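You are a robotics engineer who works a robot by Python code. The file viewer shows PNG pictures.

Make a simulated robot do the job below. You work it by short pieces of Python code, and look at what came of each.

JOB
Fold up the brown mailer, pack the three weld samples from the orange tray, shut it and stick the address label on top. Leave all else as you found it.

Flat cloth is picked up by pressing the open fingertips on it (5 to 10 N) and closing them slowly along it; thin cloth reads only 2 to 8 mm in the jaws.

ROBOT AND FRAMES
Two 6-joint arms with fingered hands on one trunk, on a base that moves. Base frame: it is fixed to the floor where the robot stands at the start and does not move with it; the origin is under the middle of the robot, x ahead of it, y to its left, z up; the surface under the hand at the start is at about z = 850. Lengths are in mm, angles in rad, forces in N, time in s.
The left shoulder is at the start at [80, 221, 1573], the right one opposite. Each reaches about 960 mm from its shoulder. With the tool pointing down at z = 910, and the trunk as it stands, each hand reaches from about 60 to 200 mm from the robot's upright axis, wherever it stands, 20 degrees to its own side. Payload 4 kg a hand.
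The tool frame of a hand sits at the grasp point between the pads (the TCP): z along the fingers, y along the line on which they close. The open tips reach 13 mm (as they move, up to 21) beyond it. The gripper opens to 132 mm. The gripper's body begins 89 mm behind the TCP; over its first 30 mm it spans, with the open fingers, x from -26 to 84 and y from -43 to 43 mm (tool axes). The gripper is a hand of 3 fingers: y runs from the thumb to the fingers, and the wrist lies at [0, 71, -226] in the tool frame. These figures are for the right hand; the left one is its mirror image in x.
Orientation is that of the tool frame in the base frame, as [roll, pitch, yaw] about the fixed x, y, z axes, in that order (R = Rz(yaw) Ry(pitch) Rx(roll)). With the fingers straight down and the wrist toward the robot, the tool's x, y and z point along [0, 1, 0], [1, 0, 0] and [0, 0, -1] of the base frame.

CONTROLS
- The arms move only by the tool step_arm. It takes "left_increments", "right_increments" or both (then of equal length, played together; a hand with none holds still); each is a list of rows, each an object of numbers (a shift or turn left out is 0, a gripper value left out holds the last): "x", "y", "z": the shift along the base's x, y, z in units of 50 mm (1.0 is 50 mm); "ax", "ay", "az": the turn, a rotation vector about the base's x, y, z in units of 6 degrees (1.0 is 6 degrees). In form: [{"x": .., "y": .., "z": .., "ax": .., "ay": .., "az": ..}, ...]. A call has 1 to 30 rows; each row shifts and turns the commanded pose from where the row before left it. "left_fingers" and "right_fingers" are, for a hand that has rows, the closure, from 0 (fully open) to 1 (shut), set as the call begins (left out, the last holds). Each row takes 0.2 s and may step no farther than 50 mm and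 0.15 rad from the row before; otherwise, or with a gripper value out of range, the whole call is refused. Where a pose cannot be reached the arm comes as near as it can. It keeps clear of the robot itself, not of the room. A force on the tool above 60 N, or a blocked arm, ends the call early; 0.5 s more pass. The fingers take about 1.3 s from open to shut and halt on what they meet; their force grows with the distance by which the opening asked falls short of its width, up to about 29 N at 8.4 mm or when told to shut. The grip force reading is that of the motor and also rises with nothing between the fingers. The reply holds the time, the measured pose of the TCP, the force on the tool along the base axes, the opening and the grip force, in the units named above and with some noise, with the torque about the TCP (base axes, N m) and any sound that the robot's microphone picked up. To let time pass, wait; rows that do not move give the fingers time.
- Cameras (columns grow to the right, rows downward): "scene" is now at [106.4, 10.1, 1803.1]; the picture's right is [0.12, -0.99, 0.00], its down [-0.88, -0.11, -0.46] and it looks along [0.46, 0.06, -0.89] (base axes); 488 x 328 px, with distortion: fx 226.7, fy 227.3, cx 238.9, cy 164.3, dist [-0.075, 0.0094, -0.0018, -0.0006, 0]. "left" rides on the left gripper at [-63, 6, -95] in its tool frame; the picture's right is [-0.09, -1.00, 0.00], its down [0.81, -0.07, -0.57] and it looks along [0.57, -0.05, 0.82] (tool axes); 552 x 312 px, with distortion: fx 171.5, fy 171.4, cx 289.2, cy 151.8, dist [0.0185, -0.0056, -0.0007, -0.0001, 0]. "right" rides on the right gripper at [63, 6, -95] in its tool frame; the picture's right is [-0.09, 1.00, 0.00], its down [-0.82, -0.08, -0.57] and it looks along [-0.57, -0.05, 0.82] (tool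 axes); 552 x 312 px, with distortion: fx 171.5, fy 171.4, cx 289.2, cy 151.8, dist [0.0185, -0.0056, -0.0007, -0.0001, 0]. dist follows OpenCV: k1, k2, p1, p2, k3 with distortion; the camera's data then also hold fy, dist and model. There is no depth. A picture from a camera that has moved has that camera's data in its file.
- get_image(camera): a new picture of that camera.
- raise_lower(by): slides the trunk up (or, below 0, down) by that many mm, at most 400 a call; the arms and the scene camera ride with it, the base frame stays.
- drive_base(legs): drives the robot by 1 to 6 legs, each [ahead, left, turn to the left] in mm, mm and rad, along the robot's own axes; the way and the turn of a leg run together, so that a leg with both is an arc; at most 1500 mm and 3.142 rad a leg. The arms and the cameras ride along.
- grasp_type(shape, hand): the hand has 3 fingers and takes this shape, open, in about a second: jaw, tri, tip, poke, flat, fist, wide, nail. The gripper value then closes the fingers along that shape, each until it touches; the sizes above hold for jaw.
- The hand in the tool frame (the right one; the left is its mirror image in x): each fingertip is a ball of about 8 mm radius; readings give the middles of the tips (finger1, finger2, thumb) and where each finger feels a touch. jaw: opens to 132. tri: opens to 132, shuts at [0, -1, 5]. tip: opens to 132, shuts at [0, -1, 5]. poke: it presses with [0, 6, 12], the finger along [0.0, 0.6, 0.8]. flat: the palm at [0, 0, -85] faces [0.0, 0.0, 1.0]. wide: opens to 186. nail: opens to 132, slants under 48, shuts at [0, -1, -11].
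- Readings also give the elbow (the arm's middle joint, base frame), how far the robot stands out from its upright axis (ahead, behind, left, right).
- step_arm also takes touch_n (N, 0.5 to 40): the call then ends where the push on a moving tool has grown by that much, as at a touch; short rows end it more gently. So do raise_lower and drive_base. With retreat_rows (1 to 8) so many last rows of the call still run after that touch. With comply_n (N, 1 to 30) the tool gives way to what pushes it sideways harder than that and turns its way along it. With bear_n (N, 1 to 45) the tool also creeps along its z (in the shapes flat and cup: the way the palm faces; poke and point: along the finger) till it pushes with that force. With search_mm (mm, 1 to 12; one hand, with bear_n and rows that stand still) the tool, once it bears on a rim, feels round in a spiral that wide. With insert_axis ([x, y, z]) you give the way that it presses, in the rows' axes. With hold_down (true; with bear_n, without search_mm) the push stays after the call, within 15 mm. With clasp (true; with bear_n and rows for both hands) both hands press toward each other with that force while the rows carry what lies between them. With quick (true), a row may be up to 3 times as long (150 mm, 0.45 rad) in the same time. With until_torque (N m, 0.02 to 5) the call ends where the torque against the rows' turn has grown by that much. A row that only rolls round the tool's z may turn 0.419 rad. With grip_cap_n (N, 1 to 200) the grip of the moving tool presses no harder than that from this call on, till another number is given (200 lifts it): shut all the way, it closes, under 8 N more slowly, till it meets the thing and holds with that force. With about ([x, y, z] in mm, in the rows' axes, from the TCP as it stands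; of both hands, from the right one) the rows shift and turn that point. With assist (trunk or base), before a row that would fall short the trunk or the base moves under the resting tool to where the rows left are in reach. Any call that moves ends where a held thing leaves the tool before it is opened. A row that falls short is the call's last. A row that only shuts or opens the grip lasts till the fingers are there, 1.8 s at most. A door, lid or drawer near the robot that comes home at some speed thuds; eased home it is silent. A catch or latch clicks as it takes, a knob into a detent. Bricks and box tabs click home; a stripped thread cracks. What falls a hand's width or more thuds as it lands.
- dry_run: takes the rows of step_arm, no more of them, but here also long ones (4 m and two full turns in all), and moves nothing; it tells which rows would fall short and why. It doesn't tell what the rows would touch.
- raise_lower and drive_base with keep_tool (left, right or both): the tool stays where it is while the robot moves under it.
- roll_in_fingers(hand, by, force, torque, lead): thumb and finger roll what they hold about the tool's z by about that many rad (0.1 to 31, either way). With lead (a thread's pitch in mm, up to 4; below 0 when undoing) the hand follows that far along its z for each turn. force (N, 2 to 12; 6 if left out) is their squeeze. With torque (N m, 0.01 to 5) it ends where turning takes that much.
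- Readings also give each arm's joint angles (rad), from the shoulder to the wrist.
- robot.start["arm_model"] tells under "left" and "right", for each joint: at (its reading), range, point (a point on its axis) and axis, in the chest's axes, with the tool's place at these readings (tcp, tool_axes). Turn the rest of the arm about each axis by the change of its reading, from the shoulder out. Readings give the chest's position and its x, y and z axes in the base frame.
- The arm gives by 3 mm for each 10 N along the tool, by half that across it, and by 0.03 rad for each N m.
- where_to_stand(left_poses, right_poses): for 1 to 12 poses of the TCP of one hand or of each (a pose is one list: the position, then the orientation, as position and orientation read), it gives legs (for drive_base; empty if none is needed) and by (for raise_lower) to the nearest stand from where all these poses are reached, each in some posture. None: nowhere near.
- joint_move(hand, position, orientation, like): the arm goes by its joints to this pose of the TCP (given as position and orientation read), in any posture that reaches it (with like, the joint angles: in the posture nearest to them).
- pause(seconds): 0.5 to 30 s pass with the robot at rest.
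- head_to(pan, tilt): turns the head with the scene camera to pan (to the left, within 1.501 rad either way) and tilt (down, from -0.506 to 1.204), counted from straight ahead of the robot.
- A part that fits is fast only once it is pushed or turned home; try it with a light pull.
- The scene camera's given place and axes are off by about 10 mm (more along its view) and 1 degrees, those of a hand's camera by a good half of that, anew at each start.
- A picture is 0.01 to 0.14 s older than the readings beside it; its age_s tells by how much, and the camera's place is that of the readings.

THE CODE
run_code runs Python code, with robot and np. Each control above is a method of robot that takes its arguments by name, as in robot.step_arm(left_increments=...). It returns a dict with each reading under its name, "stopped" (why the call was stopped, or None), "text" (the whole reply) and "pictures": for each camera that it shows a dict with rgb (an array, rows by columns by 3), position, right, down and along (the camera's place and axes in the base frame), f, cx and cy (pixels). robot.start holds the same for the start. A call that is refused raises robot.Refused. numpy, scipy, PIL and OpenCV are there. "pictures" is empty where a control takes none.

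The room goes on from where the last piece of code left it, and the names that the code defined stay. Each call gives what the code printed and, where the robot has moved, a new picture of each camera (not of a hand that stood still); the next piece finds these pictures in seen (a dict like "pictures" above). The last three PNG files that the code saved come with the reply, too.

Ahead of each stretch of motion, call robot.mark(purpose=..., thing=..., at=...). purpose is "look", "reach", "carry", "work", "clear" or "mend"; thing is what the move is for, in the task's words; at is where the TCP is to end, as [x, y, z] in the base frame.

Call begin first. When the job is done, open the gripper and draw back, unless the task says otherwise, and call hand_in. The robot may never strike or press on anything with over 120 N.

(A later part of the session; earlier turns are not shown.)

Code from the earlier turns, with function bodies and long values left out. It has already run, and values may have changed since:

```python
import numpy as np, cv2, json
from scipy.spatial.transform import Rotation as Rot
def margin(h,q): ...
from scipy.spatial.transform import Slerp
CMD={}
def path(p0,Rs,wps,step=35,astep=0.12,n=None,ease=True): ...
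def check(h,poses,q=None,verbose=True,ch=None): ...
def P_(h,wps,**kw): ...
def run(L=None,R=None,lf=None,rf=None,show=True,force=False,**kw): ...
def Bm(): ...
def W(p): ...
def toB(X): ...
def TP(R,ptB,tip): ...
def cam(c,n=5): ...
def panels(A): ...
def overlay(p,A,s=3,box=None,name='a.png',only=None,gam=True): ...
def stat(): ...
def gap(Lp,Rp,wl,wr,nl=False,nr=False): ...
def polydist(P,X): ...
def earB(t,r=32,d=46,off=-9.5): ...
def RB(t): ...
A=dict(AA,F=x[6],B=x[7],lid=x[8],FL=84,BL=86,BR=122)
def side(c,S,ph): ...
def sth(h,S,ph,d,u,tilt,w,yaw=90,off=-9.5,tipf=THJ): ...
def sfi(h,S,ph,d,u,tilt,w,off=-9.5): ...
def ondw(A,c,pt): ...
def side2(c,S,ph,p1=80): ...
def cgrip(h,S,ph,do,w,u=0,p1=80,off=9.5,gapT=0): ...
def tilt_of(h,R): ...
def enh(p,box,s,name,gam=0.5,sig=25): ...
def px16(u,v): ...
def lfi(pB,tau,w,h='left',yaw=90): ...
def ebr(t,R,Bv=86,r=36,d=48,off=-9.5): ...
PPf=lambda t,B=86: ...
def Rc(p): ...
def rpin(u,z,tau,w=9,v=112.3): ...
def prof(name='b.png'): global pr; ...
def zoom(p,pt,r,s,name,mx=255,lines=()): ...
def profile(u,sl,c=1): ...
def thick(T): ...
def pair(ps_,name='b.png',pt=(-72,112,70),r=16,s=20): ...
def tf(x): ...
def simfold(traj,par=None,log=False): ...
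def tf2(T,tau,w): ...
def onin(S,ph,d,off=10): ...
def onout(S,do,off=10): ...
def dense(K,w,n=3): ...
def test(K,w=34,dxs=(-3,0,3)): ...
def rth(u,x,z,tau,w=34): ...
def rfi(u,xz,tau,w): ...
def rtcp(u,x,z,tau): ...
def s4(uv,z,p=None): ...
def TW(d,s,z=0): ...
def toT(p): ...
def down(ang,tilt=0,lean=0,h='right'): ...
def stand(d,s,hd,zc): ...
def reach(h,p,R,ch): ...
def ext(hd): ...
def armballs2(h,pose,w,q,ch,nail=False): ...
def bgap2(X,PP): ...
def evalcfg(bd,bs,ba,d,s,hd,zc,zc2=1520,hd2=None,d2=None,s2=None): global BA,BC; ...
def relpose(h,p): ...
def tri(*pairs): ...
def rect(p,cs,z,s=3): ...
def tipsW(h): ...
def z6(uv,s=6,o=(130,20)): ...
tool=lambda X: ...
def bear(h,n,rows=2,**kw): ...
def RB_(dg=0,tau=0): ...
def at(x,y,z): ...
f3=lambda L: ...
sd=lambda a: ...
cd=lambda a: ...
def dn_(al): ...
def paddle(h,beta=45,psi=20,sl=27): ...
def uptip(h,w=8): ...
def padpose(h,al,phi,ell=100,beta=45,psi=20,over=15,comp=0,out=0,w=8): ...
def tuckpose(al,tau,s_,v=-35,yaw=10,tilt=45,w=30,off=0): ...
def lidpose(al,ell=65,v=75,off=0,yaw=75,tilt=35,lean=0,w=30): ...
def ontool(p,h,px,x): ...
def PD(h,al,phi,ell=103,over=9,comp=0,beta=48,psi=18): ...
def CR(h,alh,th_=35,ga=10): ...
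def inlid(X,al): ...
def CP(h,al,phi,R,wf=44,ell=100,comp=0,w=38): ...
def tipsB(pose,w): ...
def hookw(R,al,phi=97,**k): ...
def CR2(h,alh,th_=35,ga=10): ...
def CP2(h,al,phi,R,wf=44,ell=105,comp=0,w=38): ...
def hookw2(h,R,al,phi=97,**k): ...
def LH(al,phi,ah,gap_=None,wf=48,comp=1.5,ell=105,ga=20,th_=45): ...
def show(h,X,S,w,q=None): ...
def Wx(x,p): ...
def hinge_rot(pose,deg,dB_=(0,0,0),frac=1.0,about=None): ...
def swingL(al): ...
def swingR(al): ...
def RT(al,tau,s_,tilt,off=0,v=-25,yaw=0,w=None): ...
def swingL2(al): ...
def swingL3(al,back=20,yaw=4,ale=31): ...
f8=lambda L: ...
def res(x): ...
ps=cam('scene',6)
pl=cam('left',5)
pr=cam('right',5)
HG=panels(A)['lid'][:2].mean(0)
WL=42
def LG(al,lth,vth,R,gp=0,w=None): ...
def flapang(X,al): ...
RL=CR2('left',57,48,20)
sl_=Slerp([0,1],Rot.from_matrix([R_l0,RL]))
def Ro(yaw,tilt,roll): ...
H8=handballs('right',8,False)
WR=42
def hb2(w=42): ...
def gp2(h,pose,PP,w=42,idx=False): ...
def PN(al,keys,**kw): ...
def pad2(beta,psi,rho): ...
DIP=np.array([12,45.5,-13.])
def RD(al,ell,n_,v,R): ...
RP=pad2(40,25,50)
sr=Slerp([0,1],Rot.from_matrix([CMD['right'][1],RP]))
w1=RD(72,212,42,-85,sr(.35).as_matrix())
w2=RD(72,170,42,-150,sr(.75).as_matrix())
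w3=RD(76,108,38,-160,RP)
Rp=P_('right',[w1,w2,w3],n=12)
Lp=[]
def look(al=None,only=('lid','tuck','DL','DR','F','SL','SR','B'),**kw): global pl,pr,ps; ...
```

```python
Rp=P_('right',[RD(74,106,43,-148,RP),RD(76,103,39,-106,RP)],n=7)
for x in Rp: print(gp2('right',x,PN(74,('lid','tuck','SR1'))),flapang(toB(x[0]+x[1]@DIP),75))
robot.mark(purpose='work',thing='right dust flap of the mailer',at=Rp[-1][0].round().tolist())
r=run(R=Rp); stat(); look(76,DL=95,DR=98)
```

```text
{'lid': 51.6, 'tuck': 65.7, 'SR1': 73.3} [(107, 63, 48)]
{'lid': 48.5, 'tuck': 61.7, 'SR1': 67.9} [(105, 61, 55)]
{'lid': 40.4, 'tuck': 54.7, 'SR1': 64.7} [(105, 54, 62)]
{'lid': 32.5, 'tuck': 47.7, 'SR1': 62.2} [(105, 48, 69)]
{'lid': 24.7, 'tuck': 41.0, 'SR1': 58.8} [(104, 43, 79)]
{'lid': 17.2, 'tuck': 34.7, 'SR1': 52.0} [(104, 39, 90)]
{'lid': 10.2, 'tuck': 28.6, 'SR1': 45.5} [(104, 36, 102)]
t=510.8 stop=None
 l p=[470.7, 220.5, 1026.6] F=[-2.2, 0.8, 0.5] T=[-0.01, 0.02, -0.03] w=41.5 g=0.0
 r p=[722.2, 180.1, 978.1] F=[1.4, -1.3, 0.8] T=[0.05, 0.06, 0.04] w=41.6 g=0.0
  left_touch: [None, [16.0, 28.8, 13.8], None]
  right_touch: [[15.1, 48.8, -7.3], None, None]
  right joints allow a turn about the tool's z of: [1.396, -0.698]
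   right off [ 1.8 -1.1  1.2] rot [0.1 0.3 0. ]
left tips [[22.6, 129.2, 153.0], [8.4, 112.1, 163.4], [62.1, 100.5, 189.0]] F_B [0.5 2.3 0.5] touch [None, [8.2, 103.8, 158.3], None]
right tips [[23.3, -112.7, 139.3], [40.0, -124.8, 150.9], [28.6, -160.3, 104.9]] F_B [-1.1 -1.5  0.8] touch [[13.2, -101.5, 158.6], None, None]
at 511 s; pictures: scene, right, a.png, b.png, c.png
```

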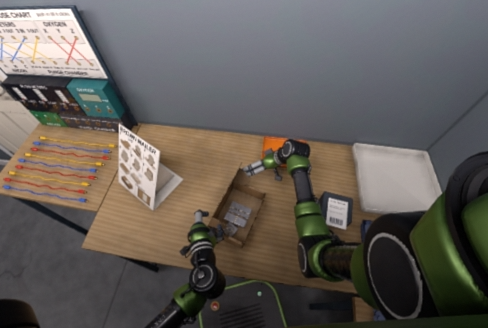

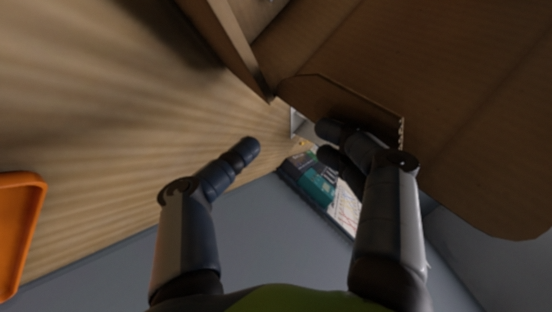

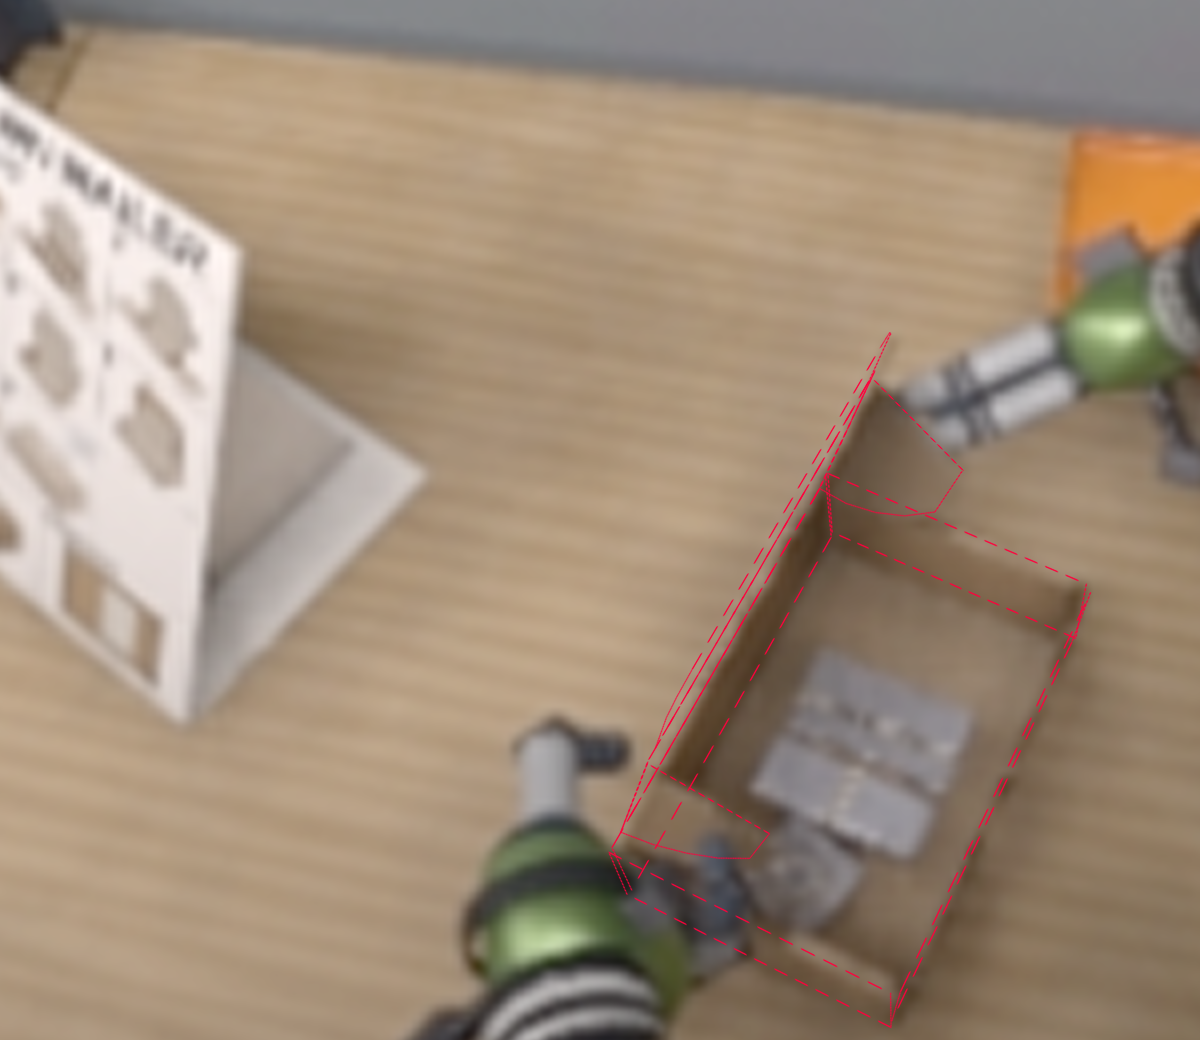

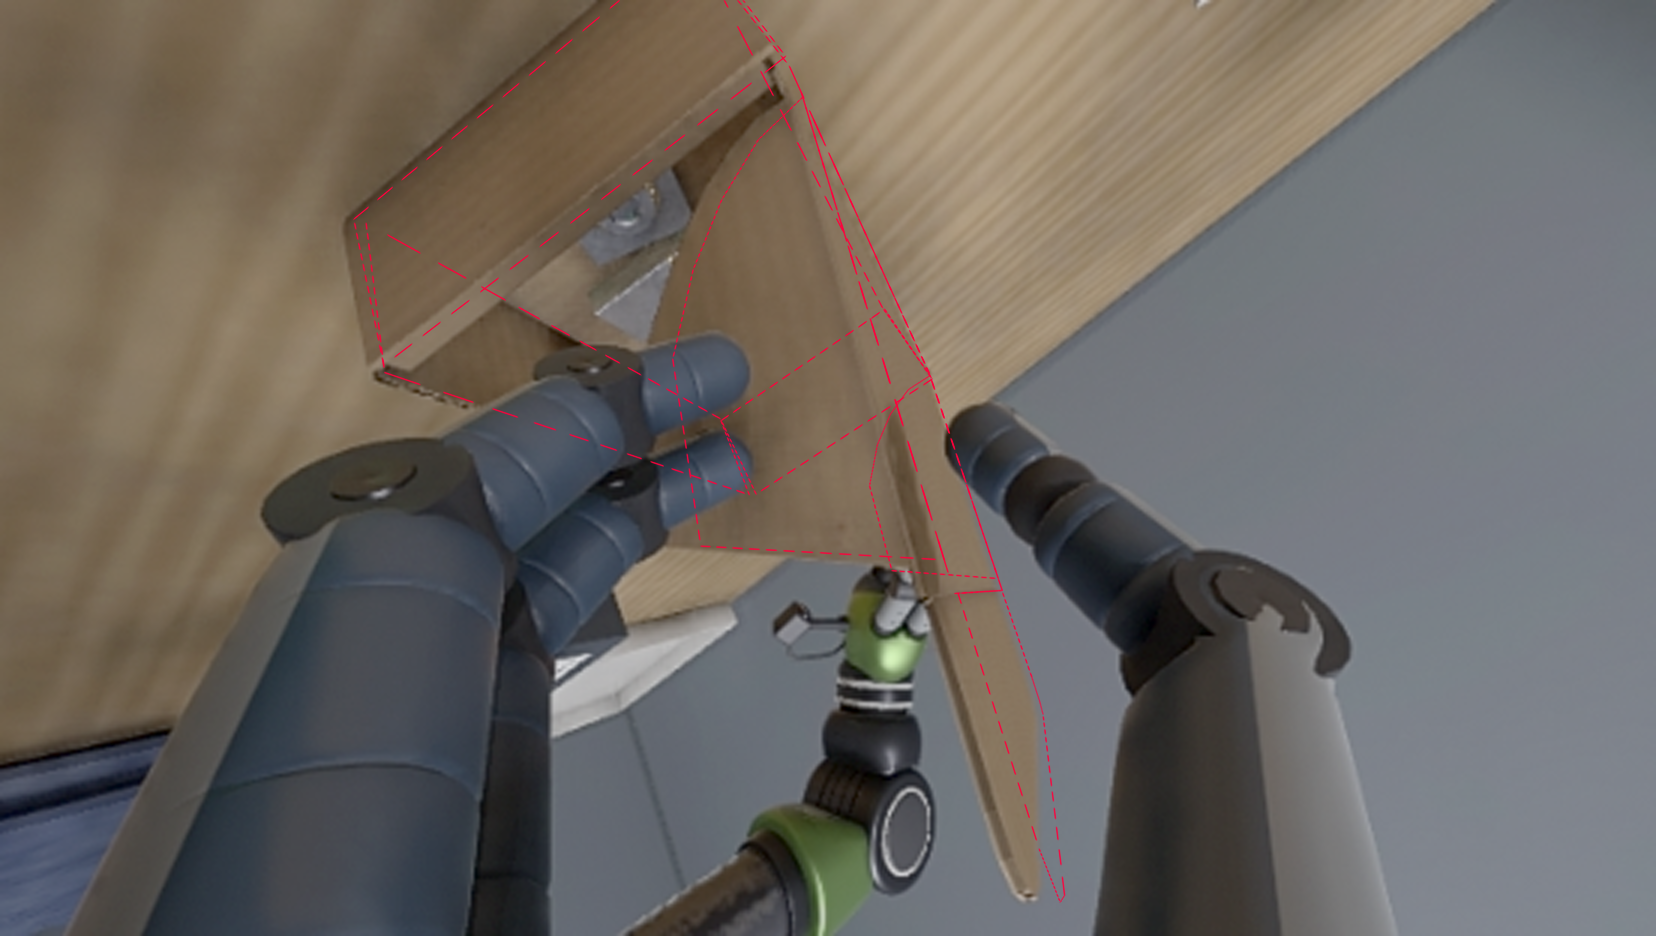

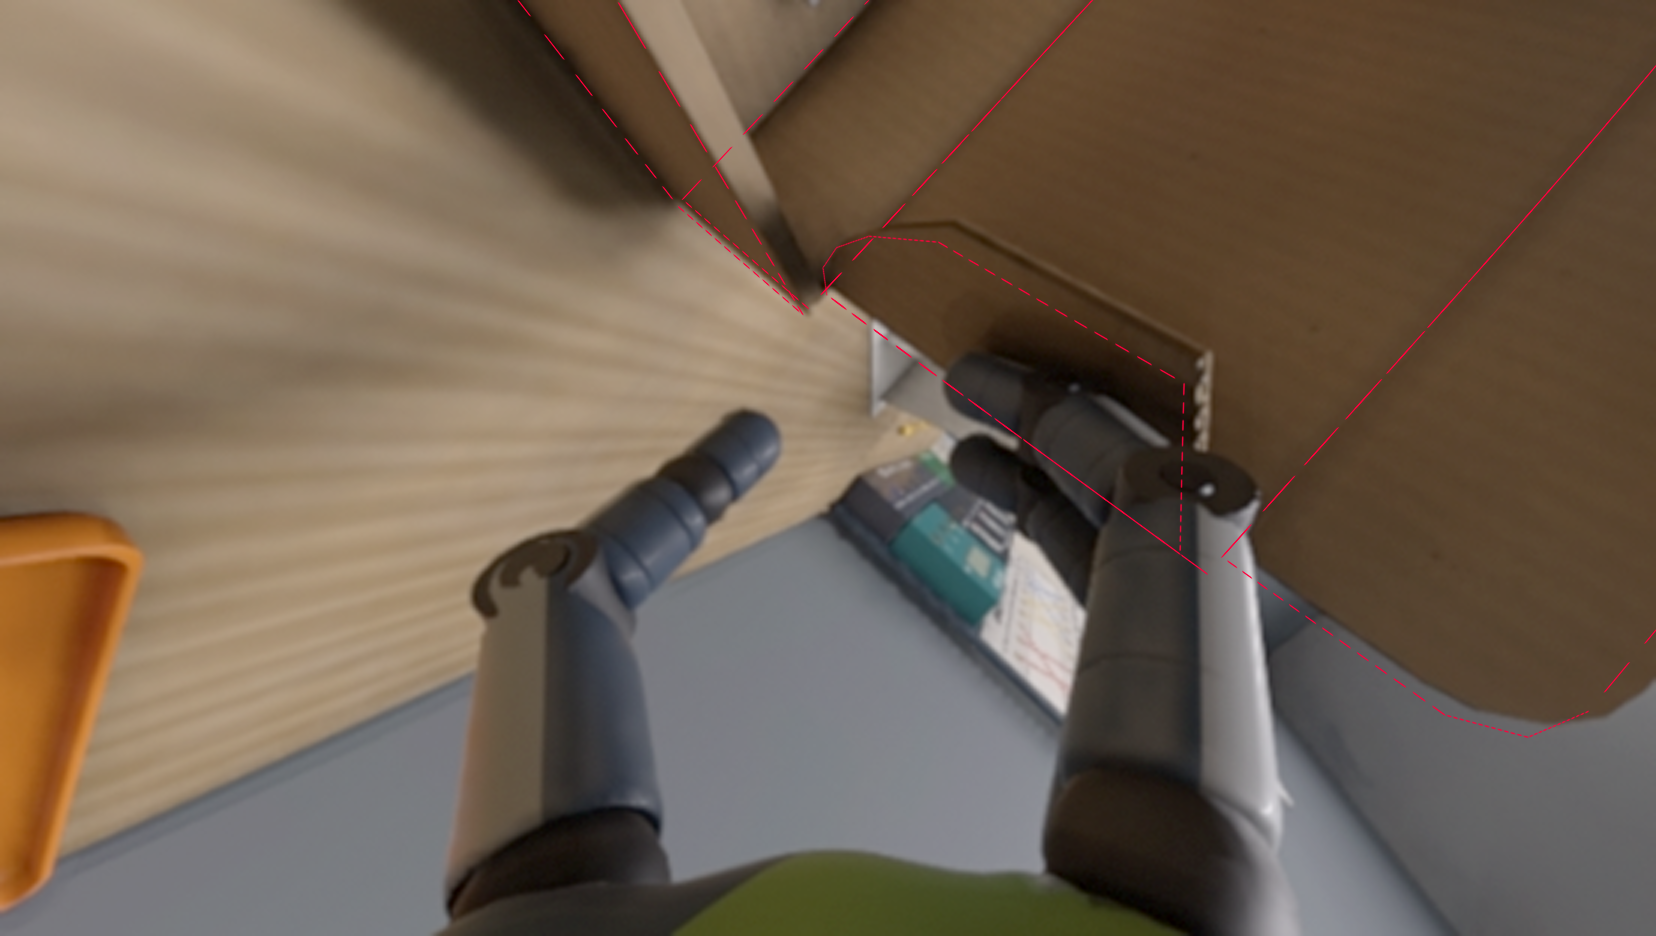

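```python
als=[74,71.5,69,66,63,60,57]
Lp=[LG(a,121-(74-a)*0.6,[97,95,94,94,94,94,94][i],RL,gp=[0,-1,-1.5,-2,-2,-2,-2][i]) for i,a in enumerate(als)]
Rp=[RD(a,104,[36,37,38,38,38,38,38][i],-106.5,RP) for i,a in enumerate(als)]
for a,x,y in zip(als,Lp,Rp): print(a,flapang(tipsB(x,WL)[:2],a),flapang(toB(y[0]+y[1]@DIP),a),gp2('left',x,PN(a,('tuck','SL1'))))
check('left',Lp); check('right',Rp)
robot.mark(purpose='work',thing='lid of the mailer',at=Lp[-1][0].round().tolist())
r=run(L=Lp,R=Rp); stat(); look(57,DL=98,DR=101)
```

```text
74 [(111, 48, 97), (97, 42, 74)] [(104, 35, 102)] {'tuck': 12.5, 'SL1': 74.2}
71.5 [(112, 49, 99), (98, 43, 78)] [(104, 36, 102)] {'tuck': 13.1, 'SL1': 71.1}
69 [(113, 50, 100), (99, 44, 79)] [(104, 37, 101)] {'tuck': 14.3, 'SL1': 68.0}
66 [(114, 51, 100), (100, 46, 80)] [(104, 37, 101)] {'tuck': 16.0, 'SL1': 64.2}
63 [(116, 51, 100), (100, 46, 80)] [(104, 37, 101)] {'tuck': 18.1, 'SL1': 60.4}
60 [(117, 51, 100), (101, 47, 80)] [(104, 37, 101)] {'tuck': 20.2, 'SL1': 56.3}
57 [(118, 50, 100), (102, 47, 80)] [(104, 37, 101)] {'tuck': 22.4, 'SL1': 52.1}
left n 7 min margin 0.48 bad [] q [-1.19, -0.42, 1.99, -1.31, -1.26, -1.2]
right n 7 min margin 0.74 bad [] q [0.24, 0.11, 1.45, 0.46, -1.23, -2.19]
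t=512.9 stop=None
 l p=[472.5, 179.9, 1003.7] F=[-0.6, 1.1, 0.3] T=[0.0, 0.0, -0.03] w=43.2 g=0.2
 r p=[718.6, 154.9, 953.9] F=[1.7, -0.7, 0.8] T=[-0.02, 0.07, 0.01] w=42.0 g=0.0
  left_touch: [None, [15.3, 30.4, 13.5], [2.6, -24.4, 6.2]]
  right_touch: [[14.8, 51.1, -7.6], None, None]
  left joints allow a turn about the tool's z of: [1.047, -4.712]
  right joints allow a turn about the tool's z of: [1.396, -0.524]
   left off [ 0.1  0.8 -0.1] rot [ 0.2  0.3 -0.2]
   right off [ 0.8 -0.7  1. ] rot [0.2 0.4 0.1]
left tips [[-17.5, 122.7, 130.1], [-32.6, 105.9, 139.0], [22.6, 94.2, 167.1]] F_B [1.  0.7 0.3] touch [None, [-32.9, 98.4, 134.5], [16.0, 92.8, 162.7]]
right tips [[-1.4, -110.0, 115.6], [14.5, -124.3, 126.7], [3.2, -159.7, 80.7]] F_B [-0.5 -1.8  0.8] touch [[-12.3, -99.6, 136.4], None, None]
at 513 s; pictures: scene, right, left, a.png, b.png, c.png
```

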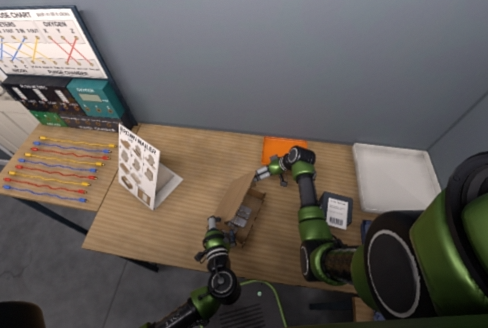

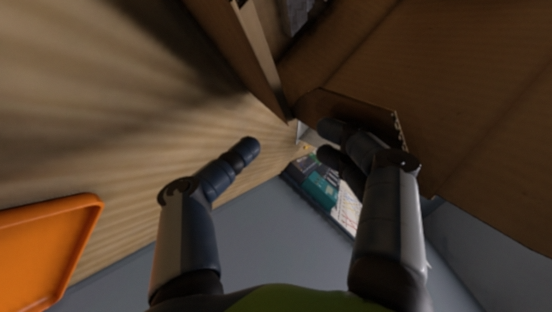

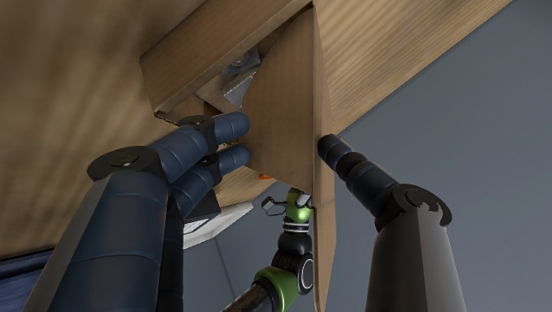

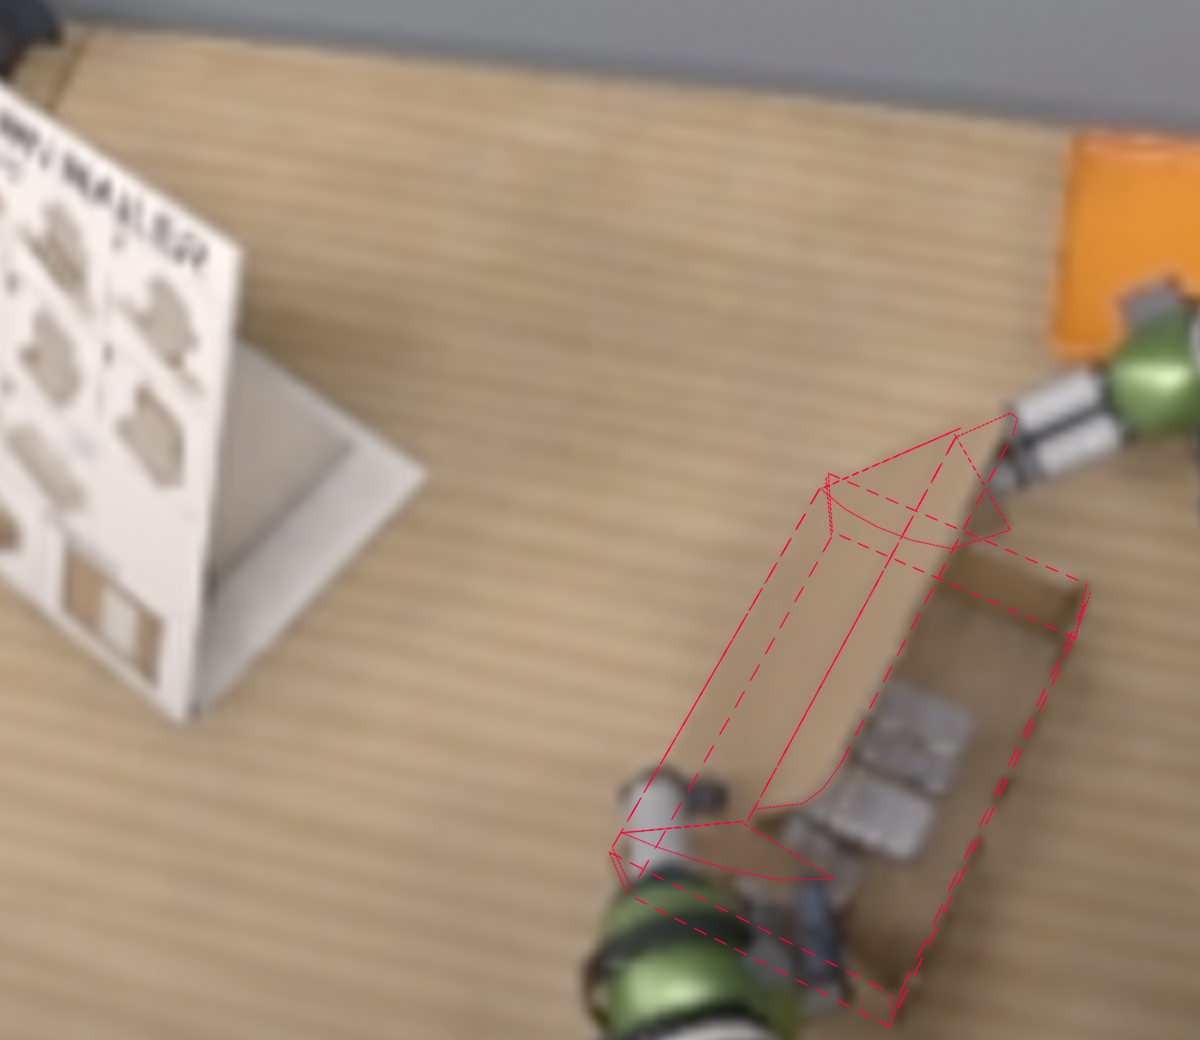

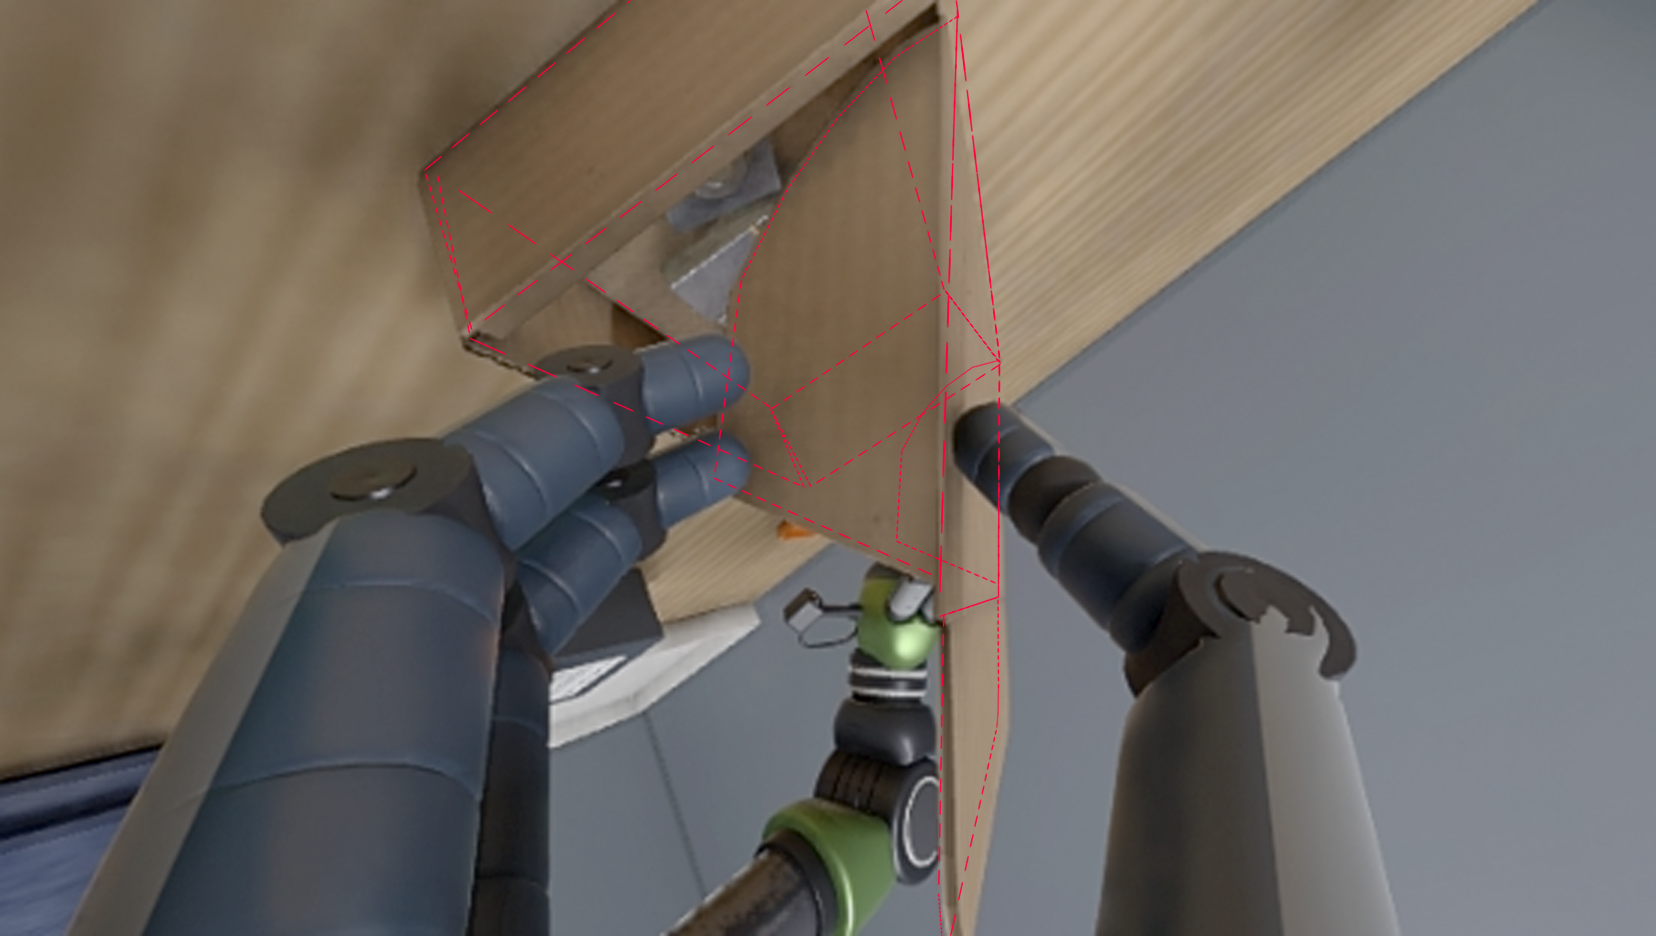

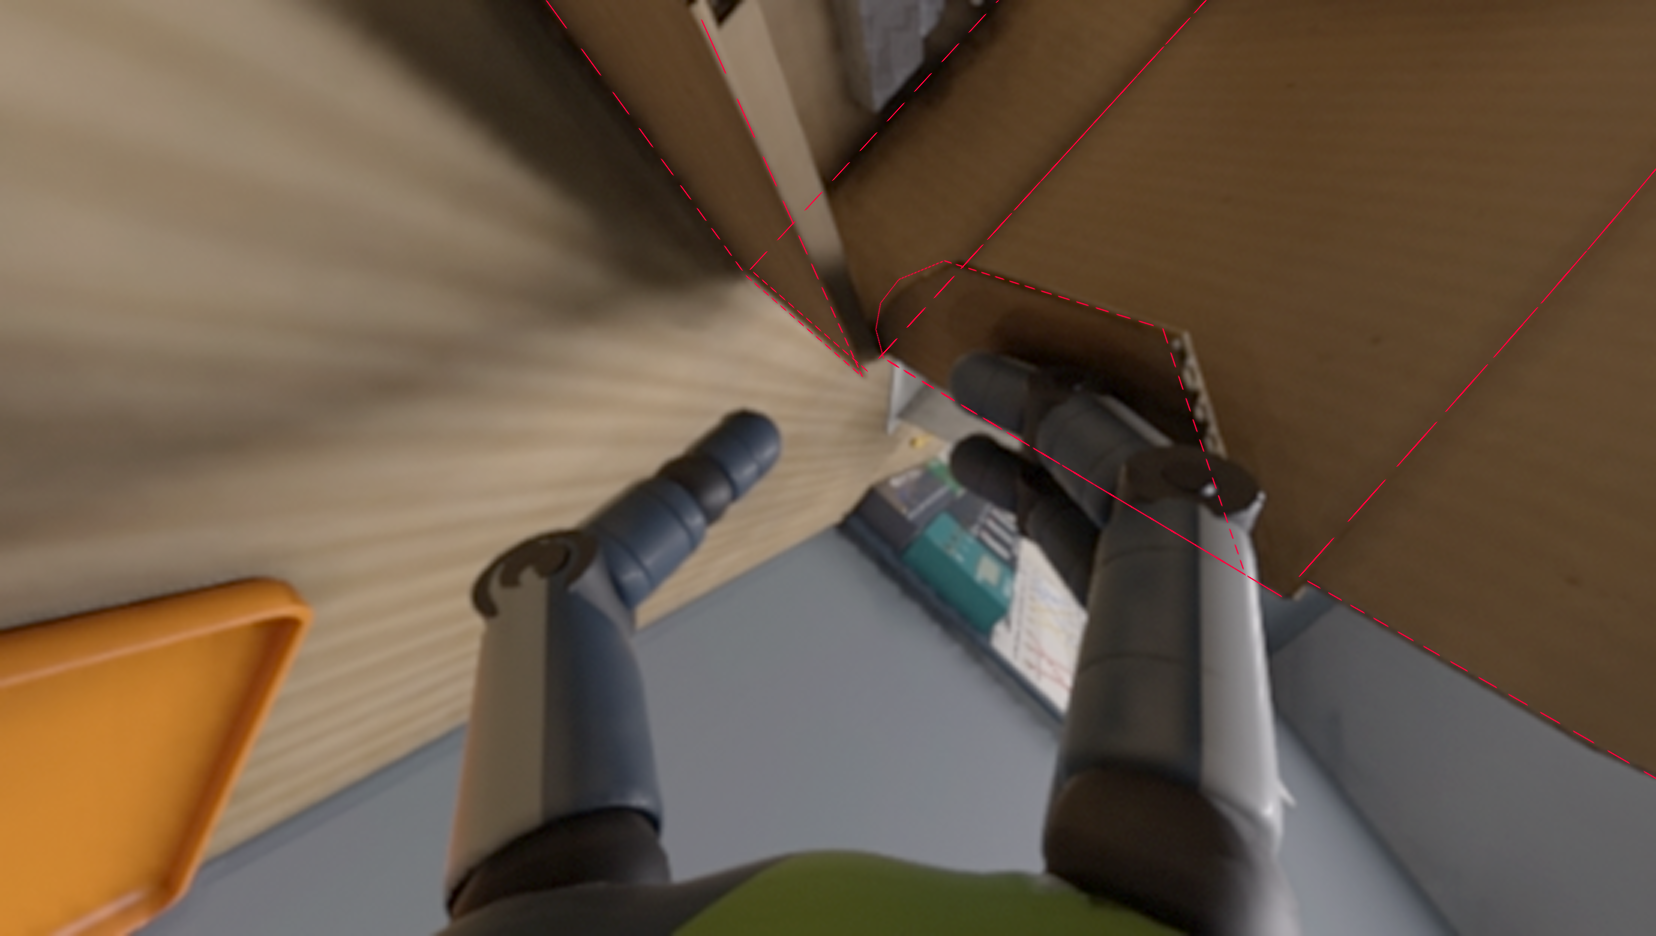

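```python
als=[54,51,48,45,42]
Lp=[LG(a,110.8-(57-a)*0.95,94+(57-a)*0.12,RL,gp=-2) for i,a in enumerate(als)]
Rp=[RD(a,104+(57-a)*0.25,38-(57-a)*0.1,-106.5-(57-a)*0.15,RP) for i,a in enumerate(als)]
for a,x,y in zip(als,Lp,Rp): print(a,flapang(tipsB(x,WL)[:2],a),flapang(toB(y[0]+y[1]@DIP),a),gp2('left',x,PN(a,('tuck','SL1'))),gp2('right',y,PN(a,('tuck','lid','SR1','SR'))))
check('left',Lp); check('right',Rp)
robot.mark(purpose='work',thing='lid of the mailer',at=Lp[-1][0].round().tolist())
r=run(L=Lp,R=Rp); stat(); look(42,DL=97,DR=98)
```

```text
54 [(119, 50, 99), (102, 48, 80)] [(105, 37, 101)] {'tuck': 25.3, 'SL1': 46.9} {'lid': 11.8, 'tuck': 27.1, 'SR': 32.5, 'SR1': 31.7}
51 [(119, 49, 99), (102, 48, 79)] [(106, 36, 100)] {'tuck': 28.4, 'SL1': 41.7} {'lid': 11.9, 'tuck': 26.3, 'SR': 28.3, 'SR1': 27.6}
48 [(119, 48, 99), (102, 48, 79)] [(106, 36, 100)] {'tuck': 31.7, 'SL1': 36.4} {'lid': 12.0, 'tuck': 25.7, 'SR': 24.0, 'SR1': 23.3}
45 [(119, 47, 99), (102, 49, 78)] [(107, 36, 99)] {'tuck': 35.1, 'SL1': 31.2} {'lid': 12.2, 'tuck': 25.2, 'SR': 19.4, 'SR1': 18.9}
42 [(119, 46, 98), (102, 49, 78)] [(108, 36, 98)] {'tuck': 38.6, 'SL1': 26.0} {'lid': 12.5, 'tuck': 24.9, 'SR': 14.8, 'SR1': 14.3}
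left n 5 min margin 0.59 bad [] q [-1.24, -0.4, 1.9, -1.33, -1.3, -1.12]
right n 5 min margin 0.75 bad [] q [0.28, 0.11, 1.39, 0.48, -1.19, -2.26]
t=514.6 stop=None
 l p=[467.2, 165.6, 978.1] F=[0.3, 0.6, 4.5] T=[0.1, -0.03, -0.04] w=42.1 g=0.1
 r p=[717.4, 139.8, 930.8] F=[2.1, -0.9, -0.7] T=[0.02, 0.02, 0.02] w=41.6 g=0.0
  left_touch: [None, [15.7, 28.8, 15.4], [0.4, -23.9, 6.3]]
  right_touch: [[15.6, 49.6, -7.3], None, None]
  left joints allow a turn about the tool's z of: [1.222, -4.538]
  right joints allow a turn about the tool's z of: [1.571, -0.524]
   left off [-2.  -1.1  1.2] rot [ 0.1 -0.  -0.2]
   right off [-0.8  0.4 -0.6] rot [0.2 0.2 0. ]
left tips [[-32.3, 126.1, 104.4], [-47.4, 109.4, 113.4], [8.1, 96.1, 140.5]] F_B [ 0.6 -0.2  4.5] touch [None, [-46.3, 99.9, 108.5], [2.1, 98.1, 135.9]]
right tips [[-16.6, -110.6, 91.8], [-0.6, -124.8, 103.6], [-12.0, -160.3, 57.7]] F_B [-0.6 -2.2 -0.7] touch [[-27.8, -100.6, 111.6], None, None]
at 515 s; pictures: scene, right, left, a.png, b.png, c.png
```

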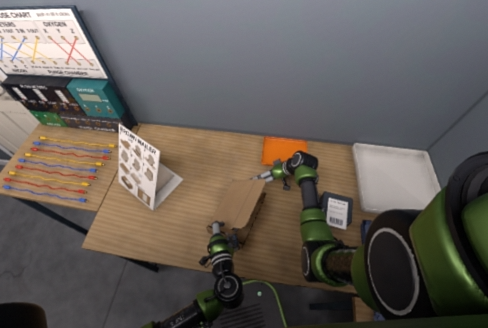

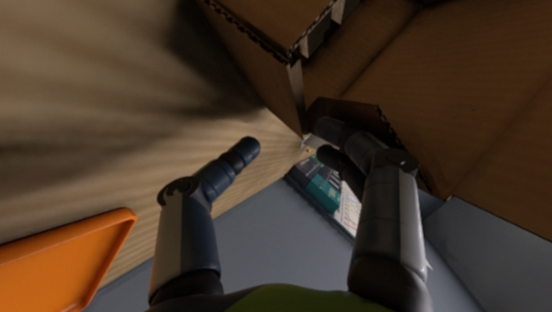

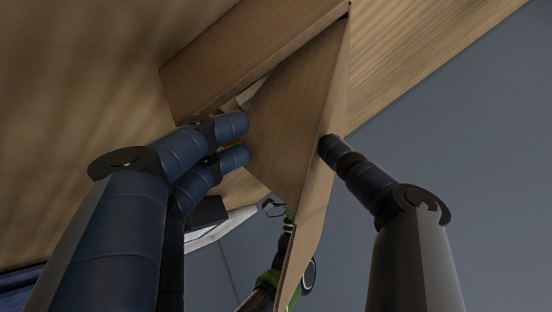

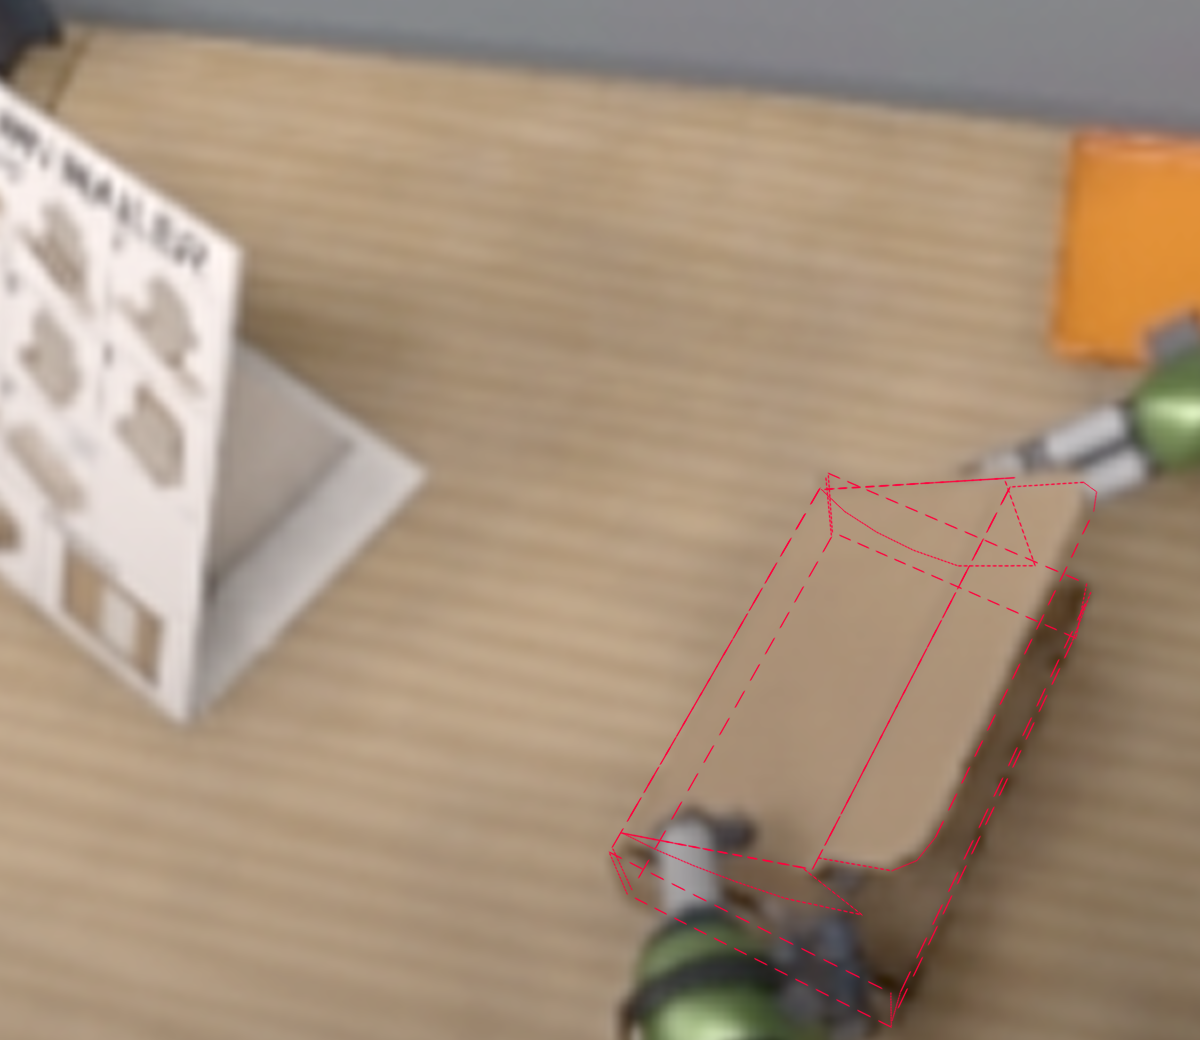

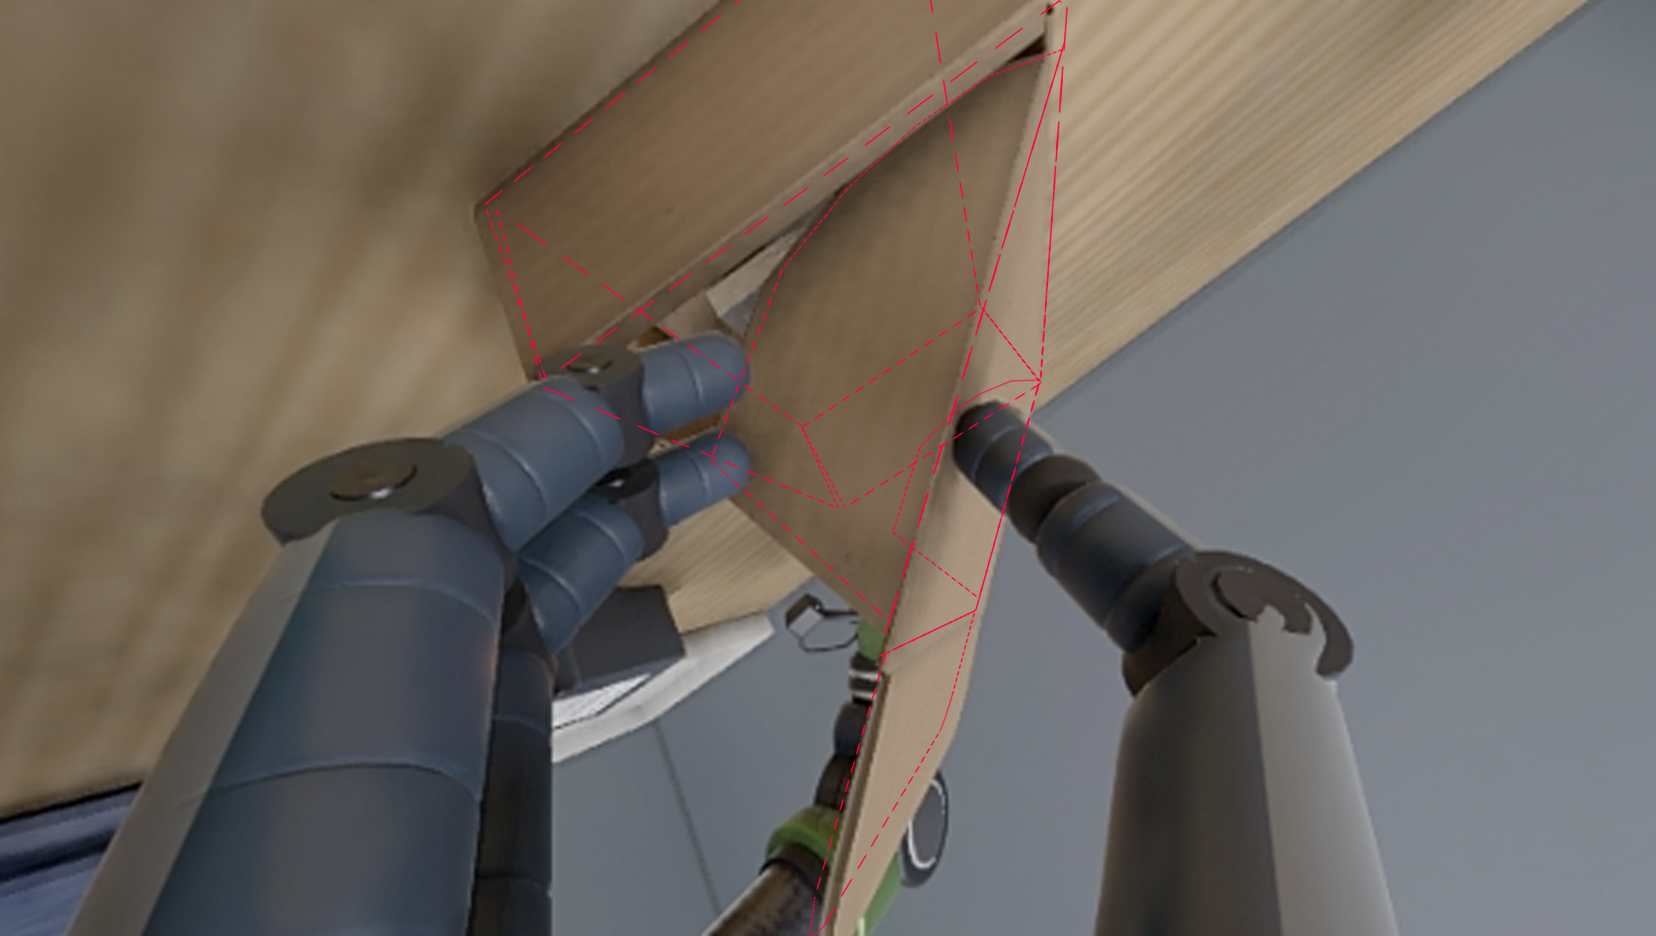

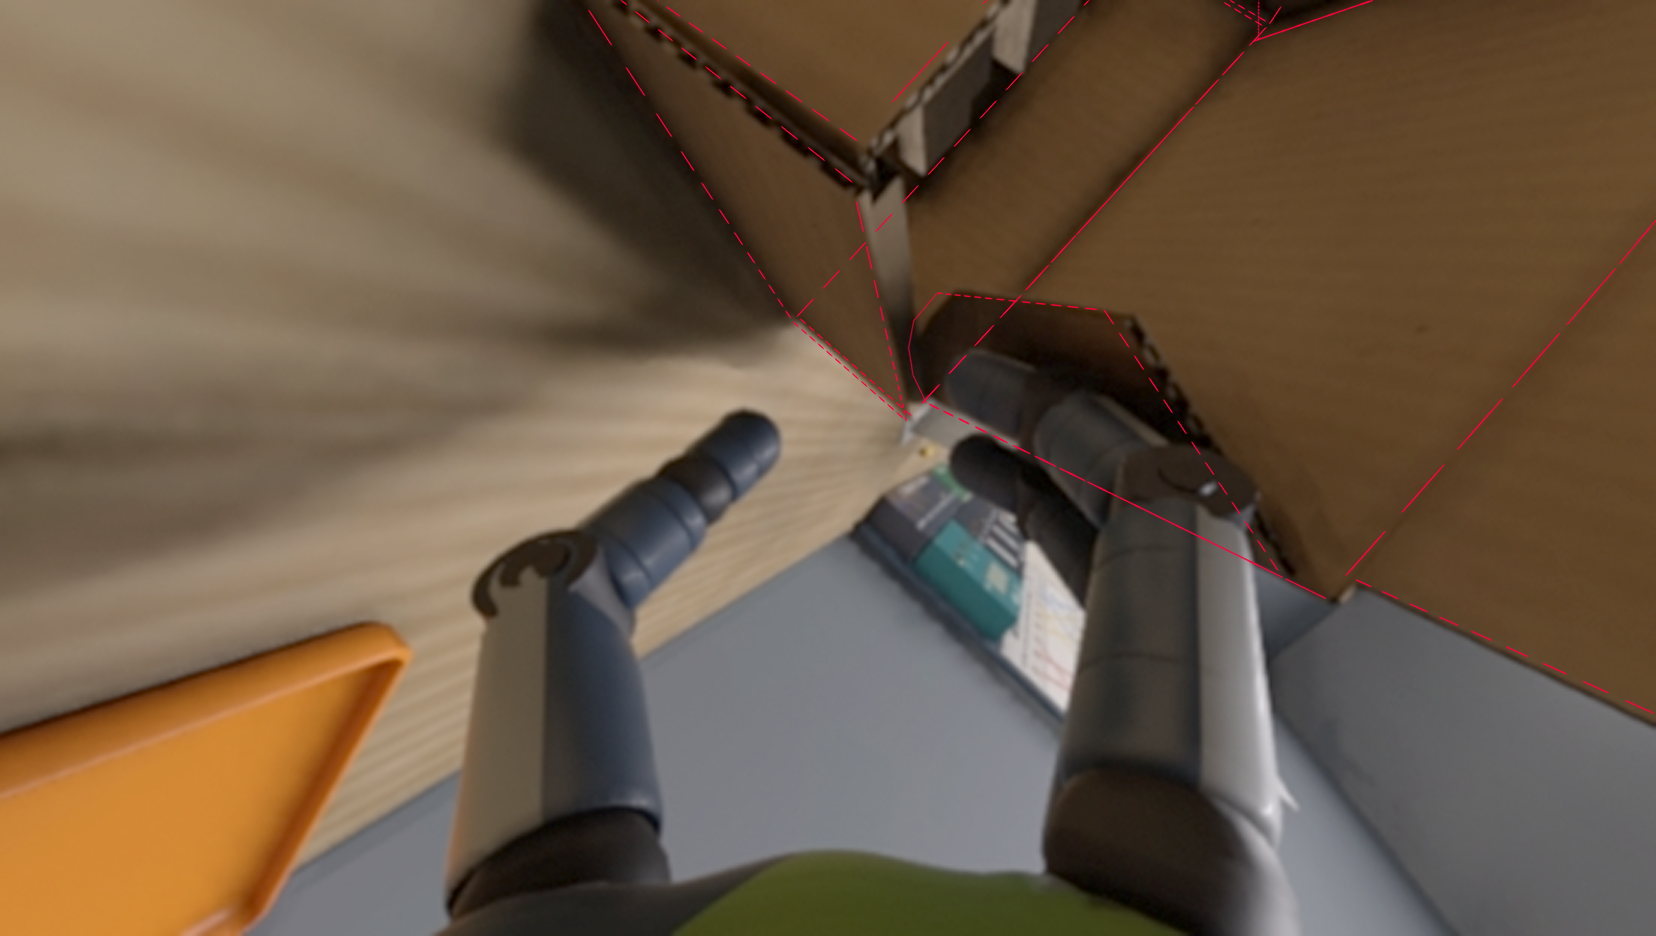

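```python
AL=43.7; A.update(lid=180-A['B']-AL,DL=97,DR=89,tuck=0)
def TK(al,tau,s_,off=0,v=0,yaw=0,tilt=55,w=None): return tuckpose(al,tau,s_,v=v,yaw=yaw,tilt=tilt,w=w or WR,off=off)
for tilt in (50,55,60):
  for v in (-10,20):
    print(tilt,v,[round(margin('right',check('right',path(*CMD['right'],[x],step=60,astep=.25),verbose=False)[0][-1]).min(),2) for x in (TK(AL,0,52,v=v,tilt=tilt),TK(AL,50,50,v=v,tilt=tilt),TK(AL,105,46,v=v,tilt=tilt),TK(22,105,40,v=v,tilt=tilt))])
x1=TK(AL,0,52,off=6,v=5); sr=Slerp([0,1],Rot.from_matrix([RP,x1[1]]))
w1=RD(AL,118,32,-130,sr(.08).as_matrix()); w2=RD(AL,180,-15,-140,sr(.6).as_matrix()); w3=TK(AL,0,56,off=18,v=-100); w4=TK(AL,0,53,off=14,v=-20)
Rp=P_('right',[w1,w2,w3,w4,x1],n=14); check('right',Rp)
for x in Rp: print(gp2('right',x,PN(AL,('lid','tuck','DR','SR1','SR','F'))))
print(gap(None,Rp,42,42))
```

```text
50 -10 [np.float64(0.21), np.float64(0.32), np.float64(0.44), np.float64(0.58)]
50 20 [np.float64(0.24), np.float64(0.33), np.float64(0.46), np.float64(0.6)]
55 -10 [np.float64(0.29), np.float64(0.4), np.float64(0.52), np.float64(0.65)]
55 20 [np.float64(0.27), np.float64(0.36), np.float64(0.49), np.float64(0.64)]
60 -10 [np.float64(0.34), np.float64(0.43), np.float64(0.57), np.float64(0.71)]
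60 20 [np.float64(0.29), np.float64(0.39), np.float64(0.53), np.float64(0.66)]
right n 14 min margin 0.19 bad [] q [0.12, -0.43, 2.28, 0.22, -1.7, -0.95]
{'F': 63.7, 'lid': 28.9, 'tuck': 36.4, 'DR': 14.1, 'SR': 33.9, 'SR1': 33.9}
{'F': 70.7, 'lid': 23.3, 'tuck': 29.7, 'DR': 15.4, 'SR': 47.4, 'SR1': 47.4}
{'F': 73.6, 'lid': 19.9, 'tuck': 25.2, 'DR': 18.1, 'SR': 58.9, 'SR1': 58.9}
{'F': 74.0, 'lid': 20.5, 'tuck': 24.8, 'DR': 22.1, 'SR': 63.3, 'SR1': 63.3}
{'F': 76.7, 'lid': 24.6, 'tuck': 27.1, 'DR': 26.2, 'SR': 69.3, 'SR1': 69.3}
{'F': 81.5, 'lid': 29.1, 'tuck': 31.4, 'DR': 31.4, 'SR': 76.6, 'SR1': 76.6}
{'F': 79.6, 'lid': 25.8, 'tuck': 24.6, 'DR': 30.3, 'SR': 76.9, 'SR1': 76.9}
{'F': 80.2, 'lid': 27.5, 'tuck': 14.9, 'DR': 33.5, 'SR': 78.5, 'SR1': 79.0}
{'F': 86.6, 'lid': 36.5, 'tuck': 11.6, 'DR': 41.9, 'SR': 85.7, 'SR1': 86.6}
{'F': 97.8, 'lid': 44.0, 'tuck': 16.0, 'DR': 48.1, 'SR': 97.6, 'SR1': 97.7}
{'F': 101.4, 'lid': 46.8, 'tuck': 17.1, 'DR': 55.7, 'SR': 105.8, 'SR1': 104.5}
{'F': 99.6, 'lid': 46.8, 'tuck': 15.6, 'DR': 67.8, 'SR': 115.9, 'SR1': 113.2}
{'F': 97.9, 'lid': 46.8, 'tuck': 14.2, 'DR': 85.3, 'SR': 131.5, 'SR1': 127.7}
{'F': 92.1, 'lid': 44.8, 'tuck': 6.0, 'DR': 105.5, 'SR': 147.6, 'SR1': 143.0}
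[146, 144, 142, 140, 139, 138, 134, 132, 131, 132, 137, 145, 128, 106]
at 515 s; pictures: none, as the robot has not moved
```

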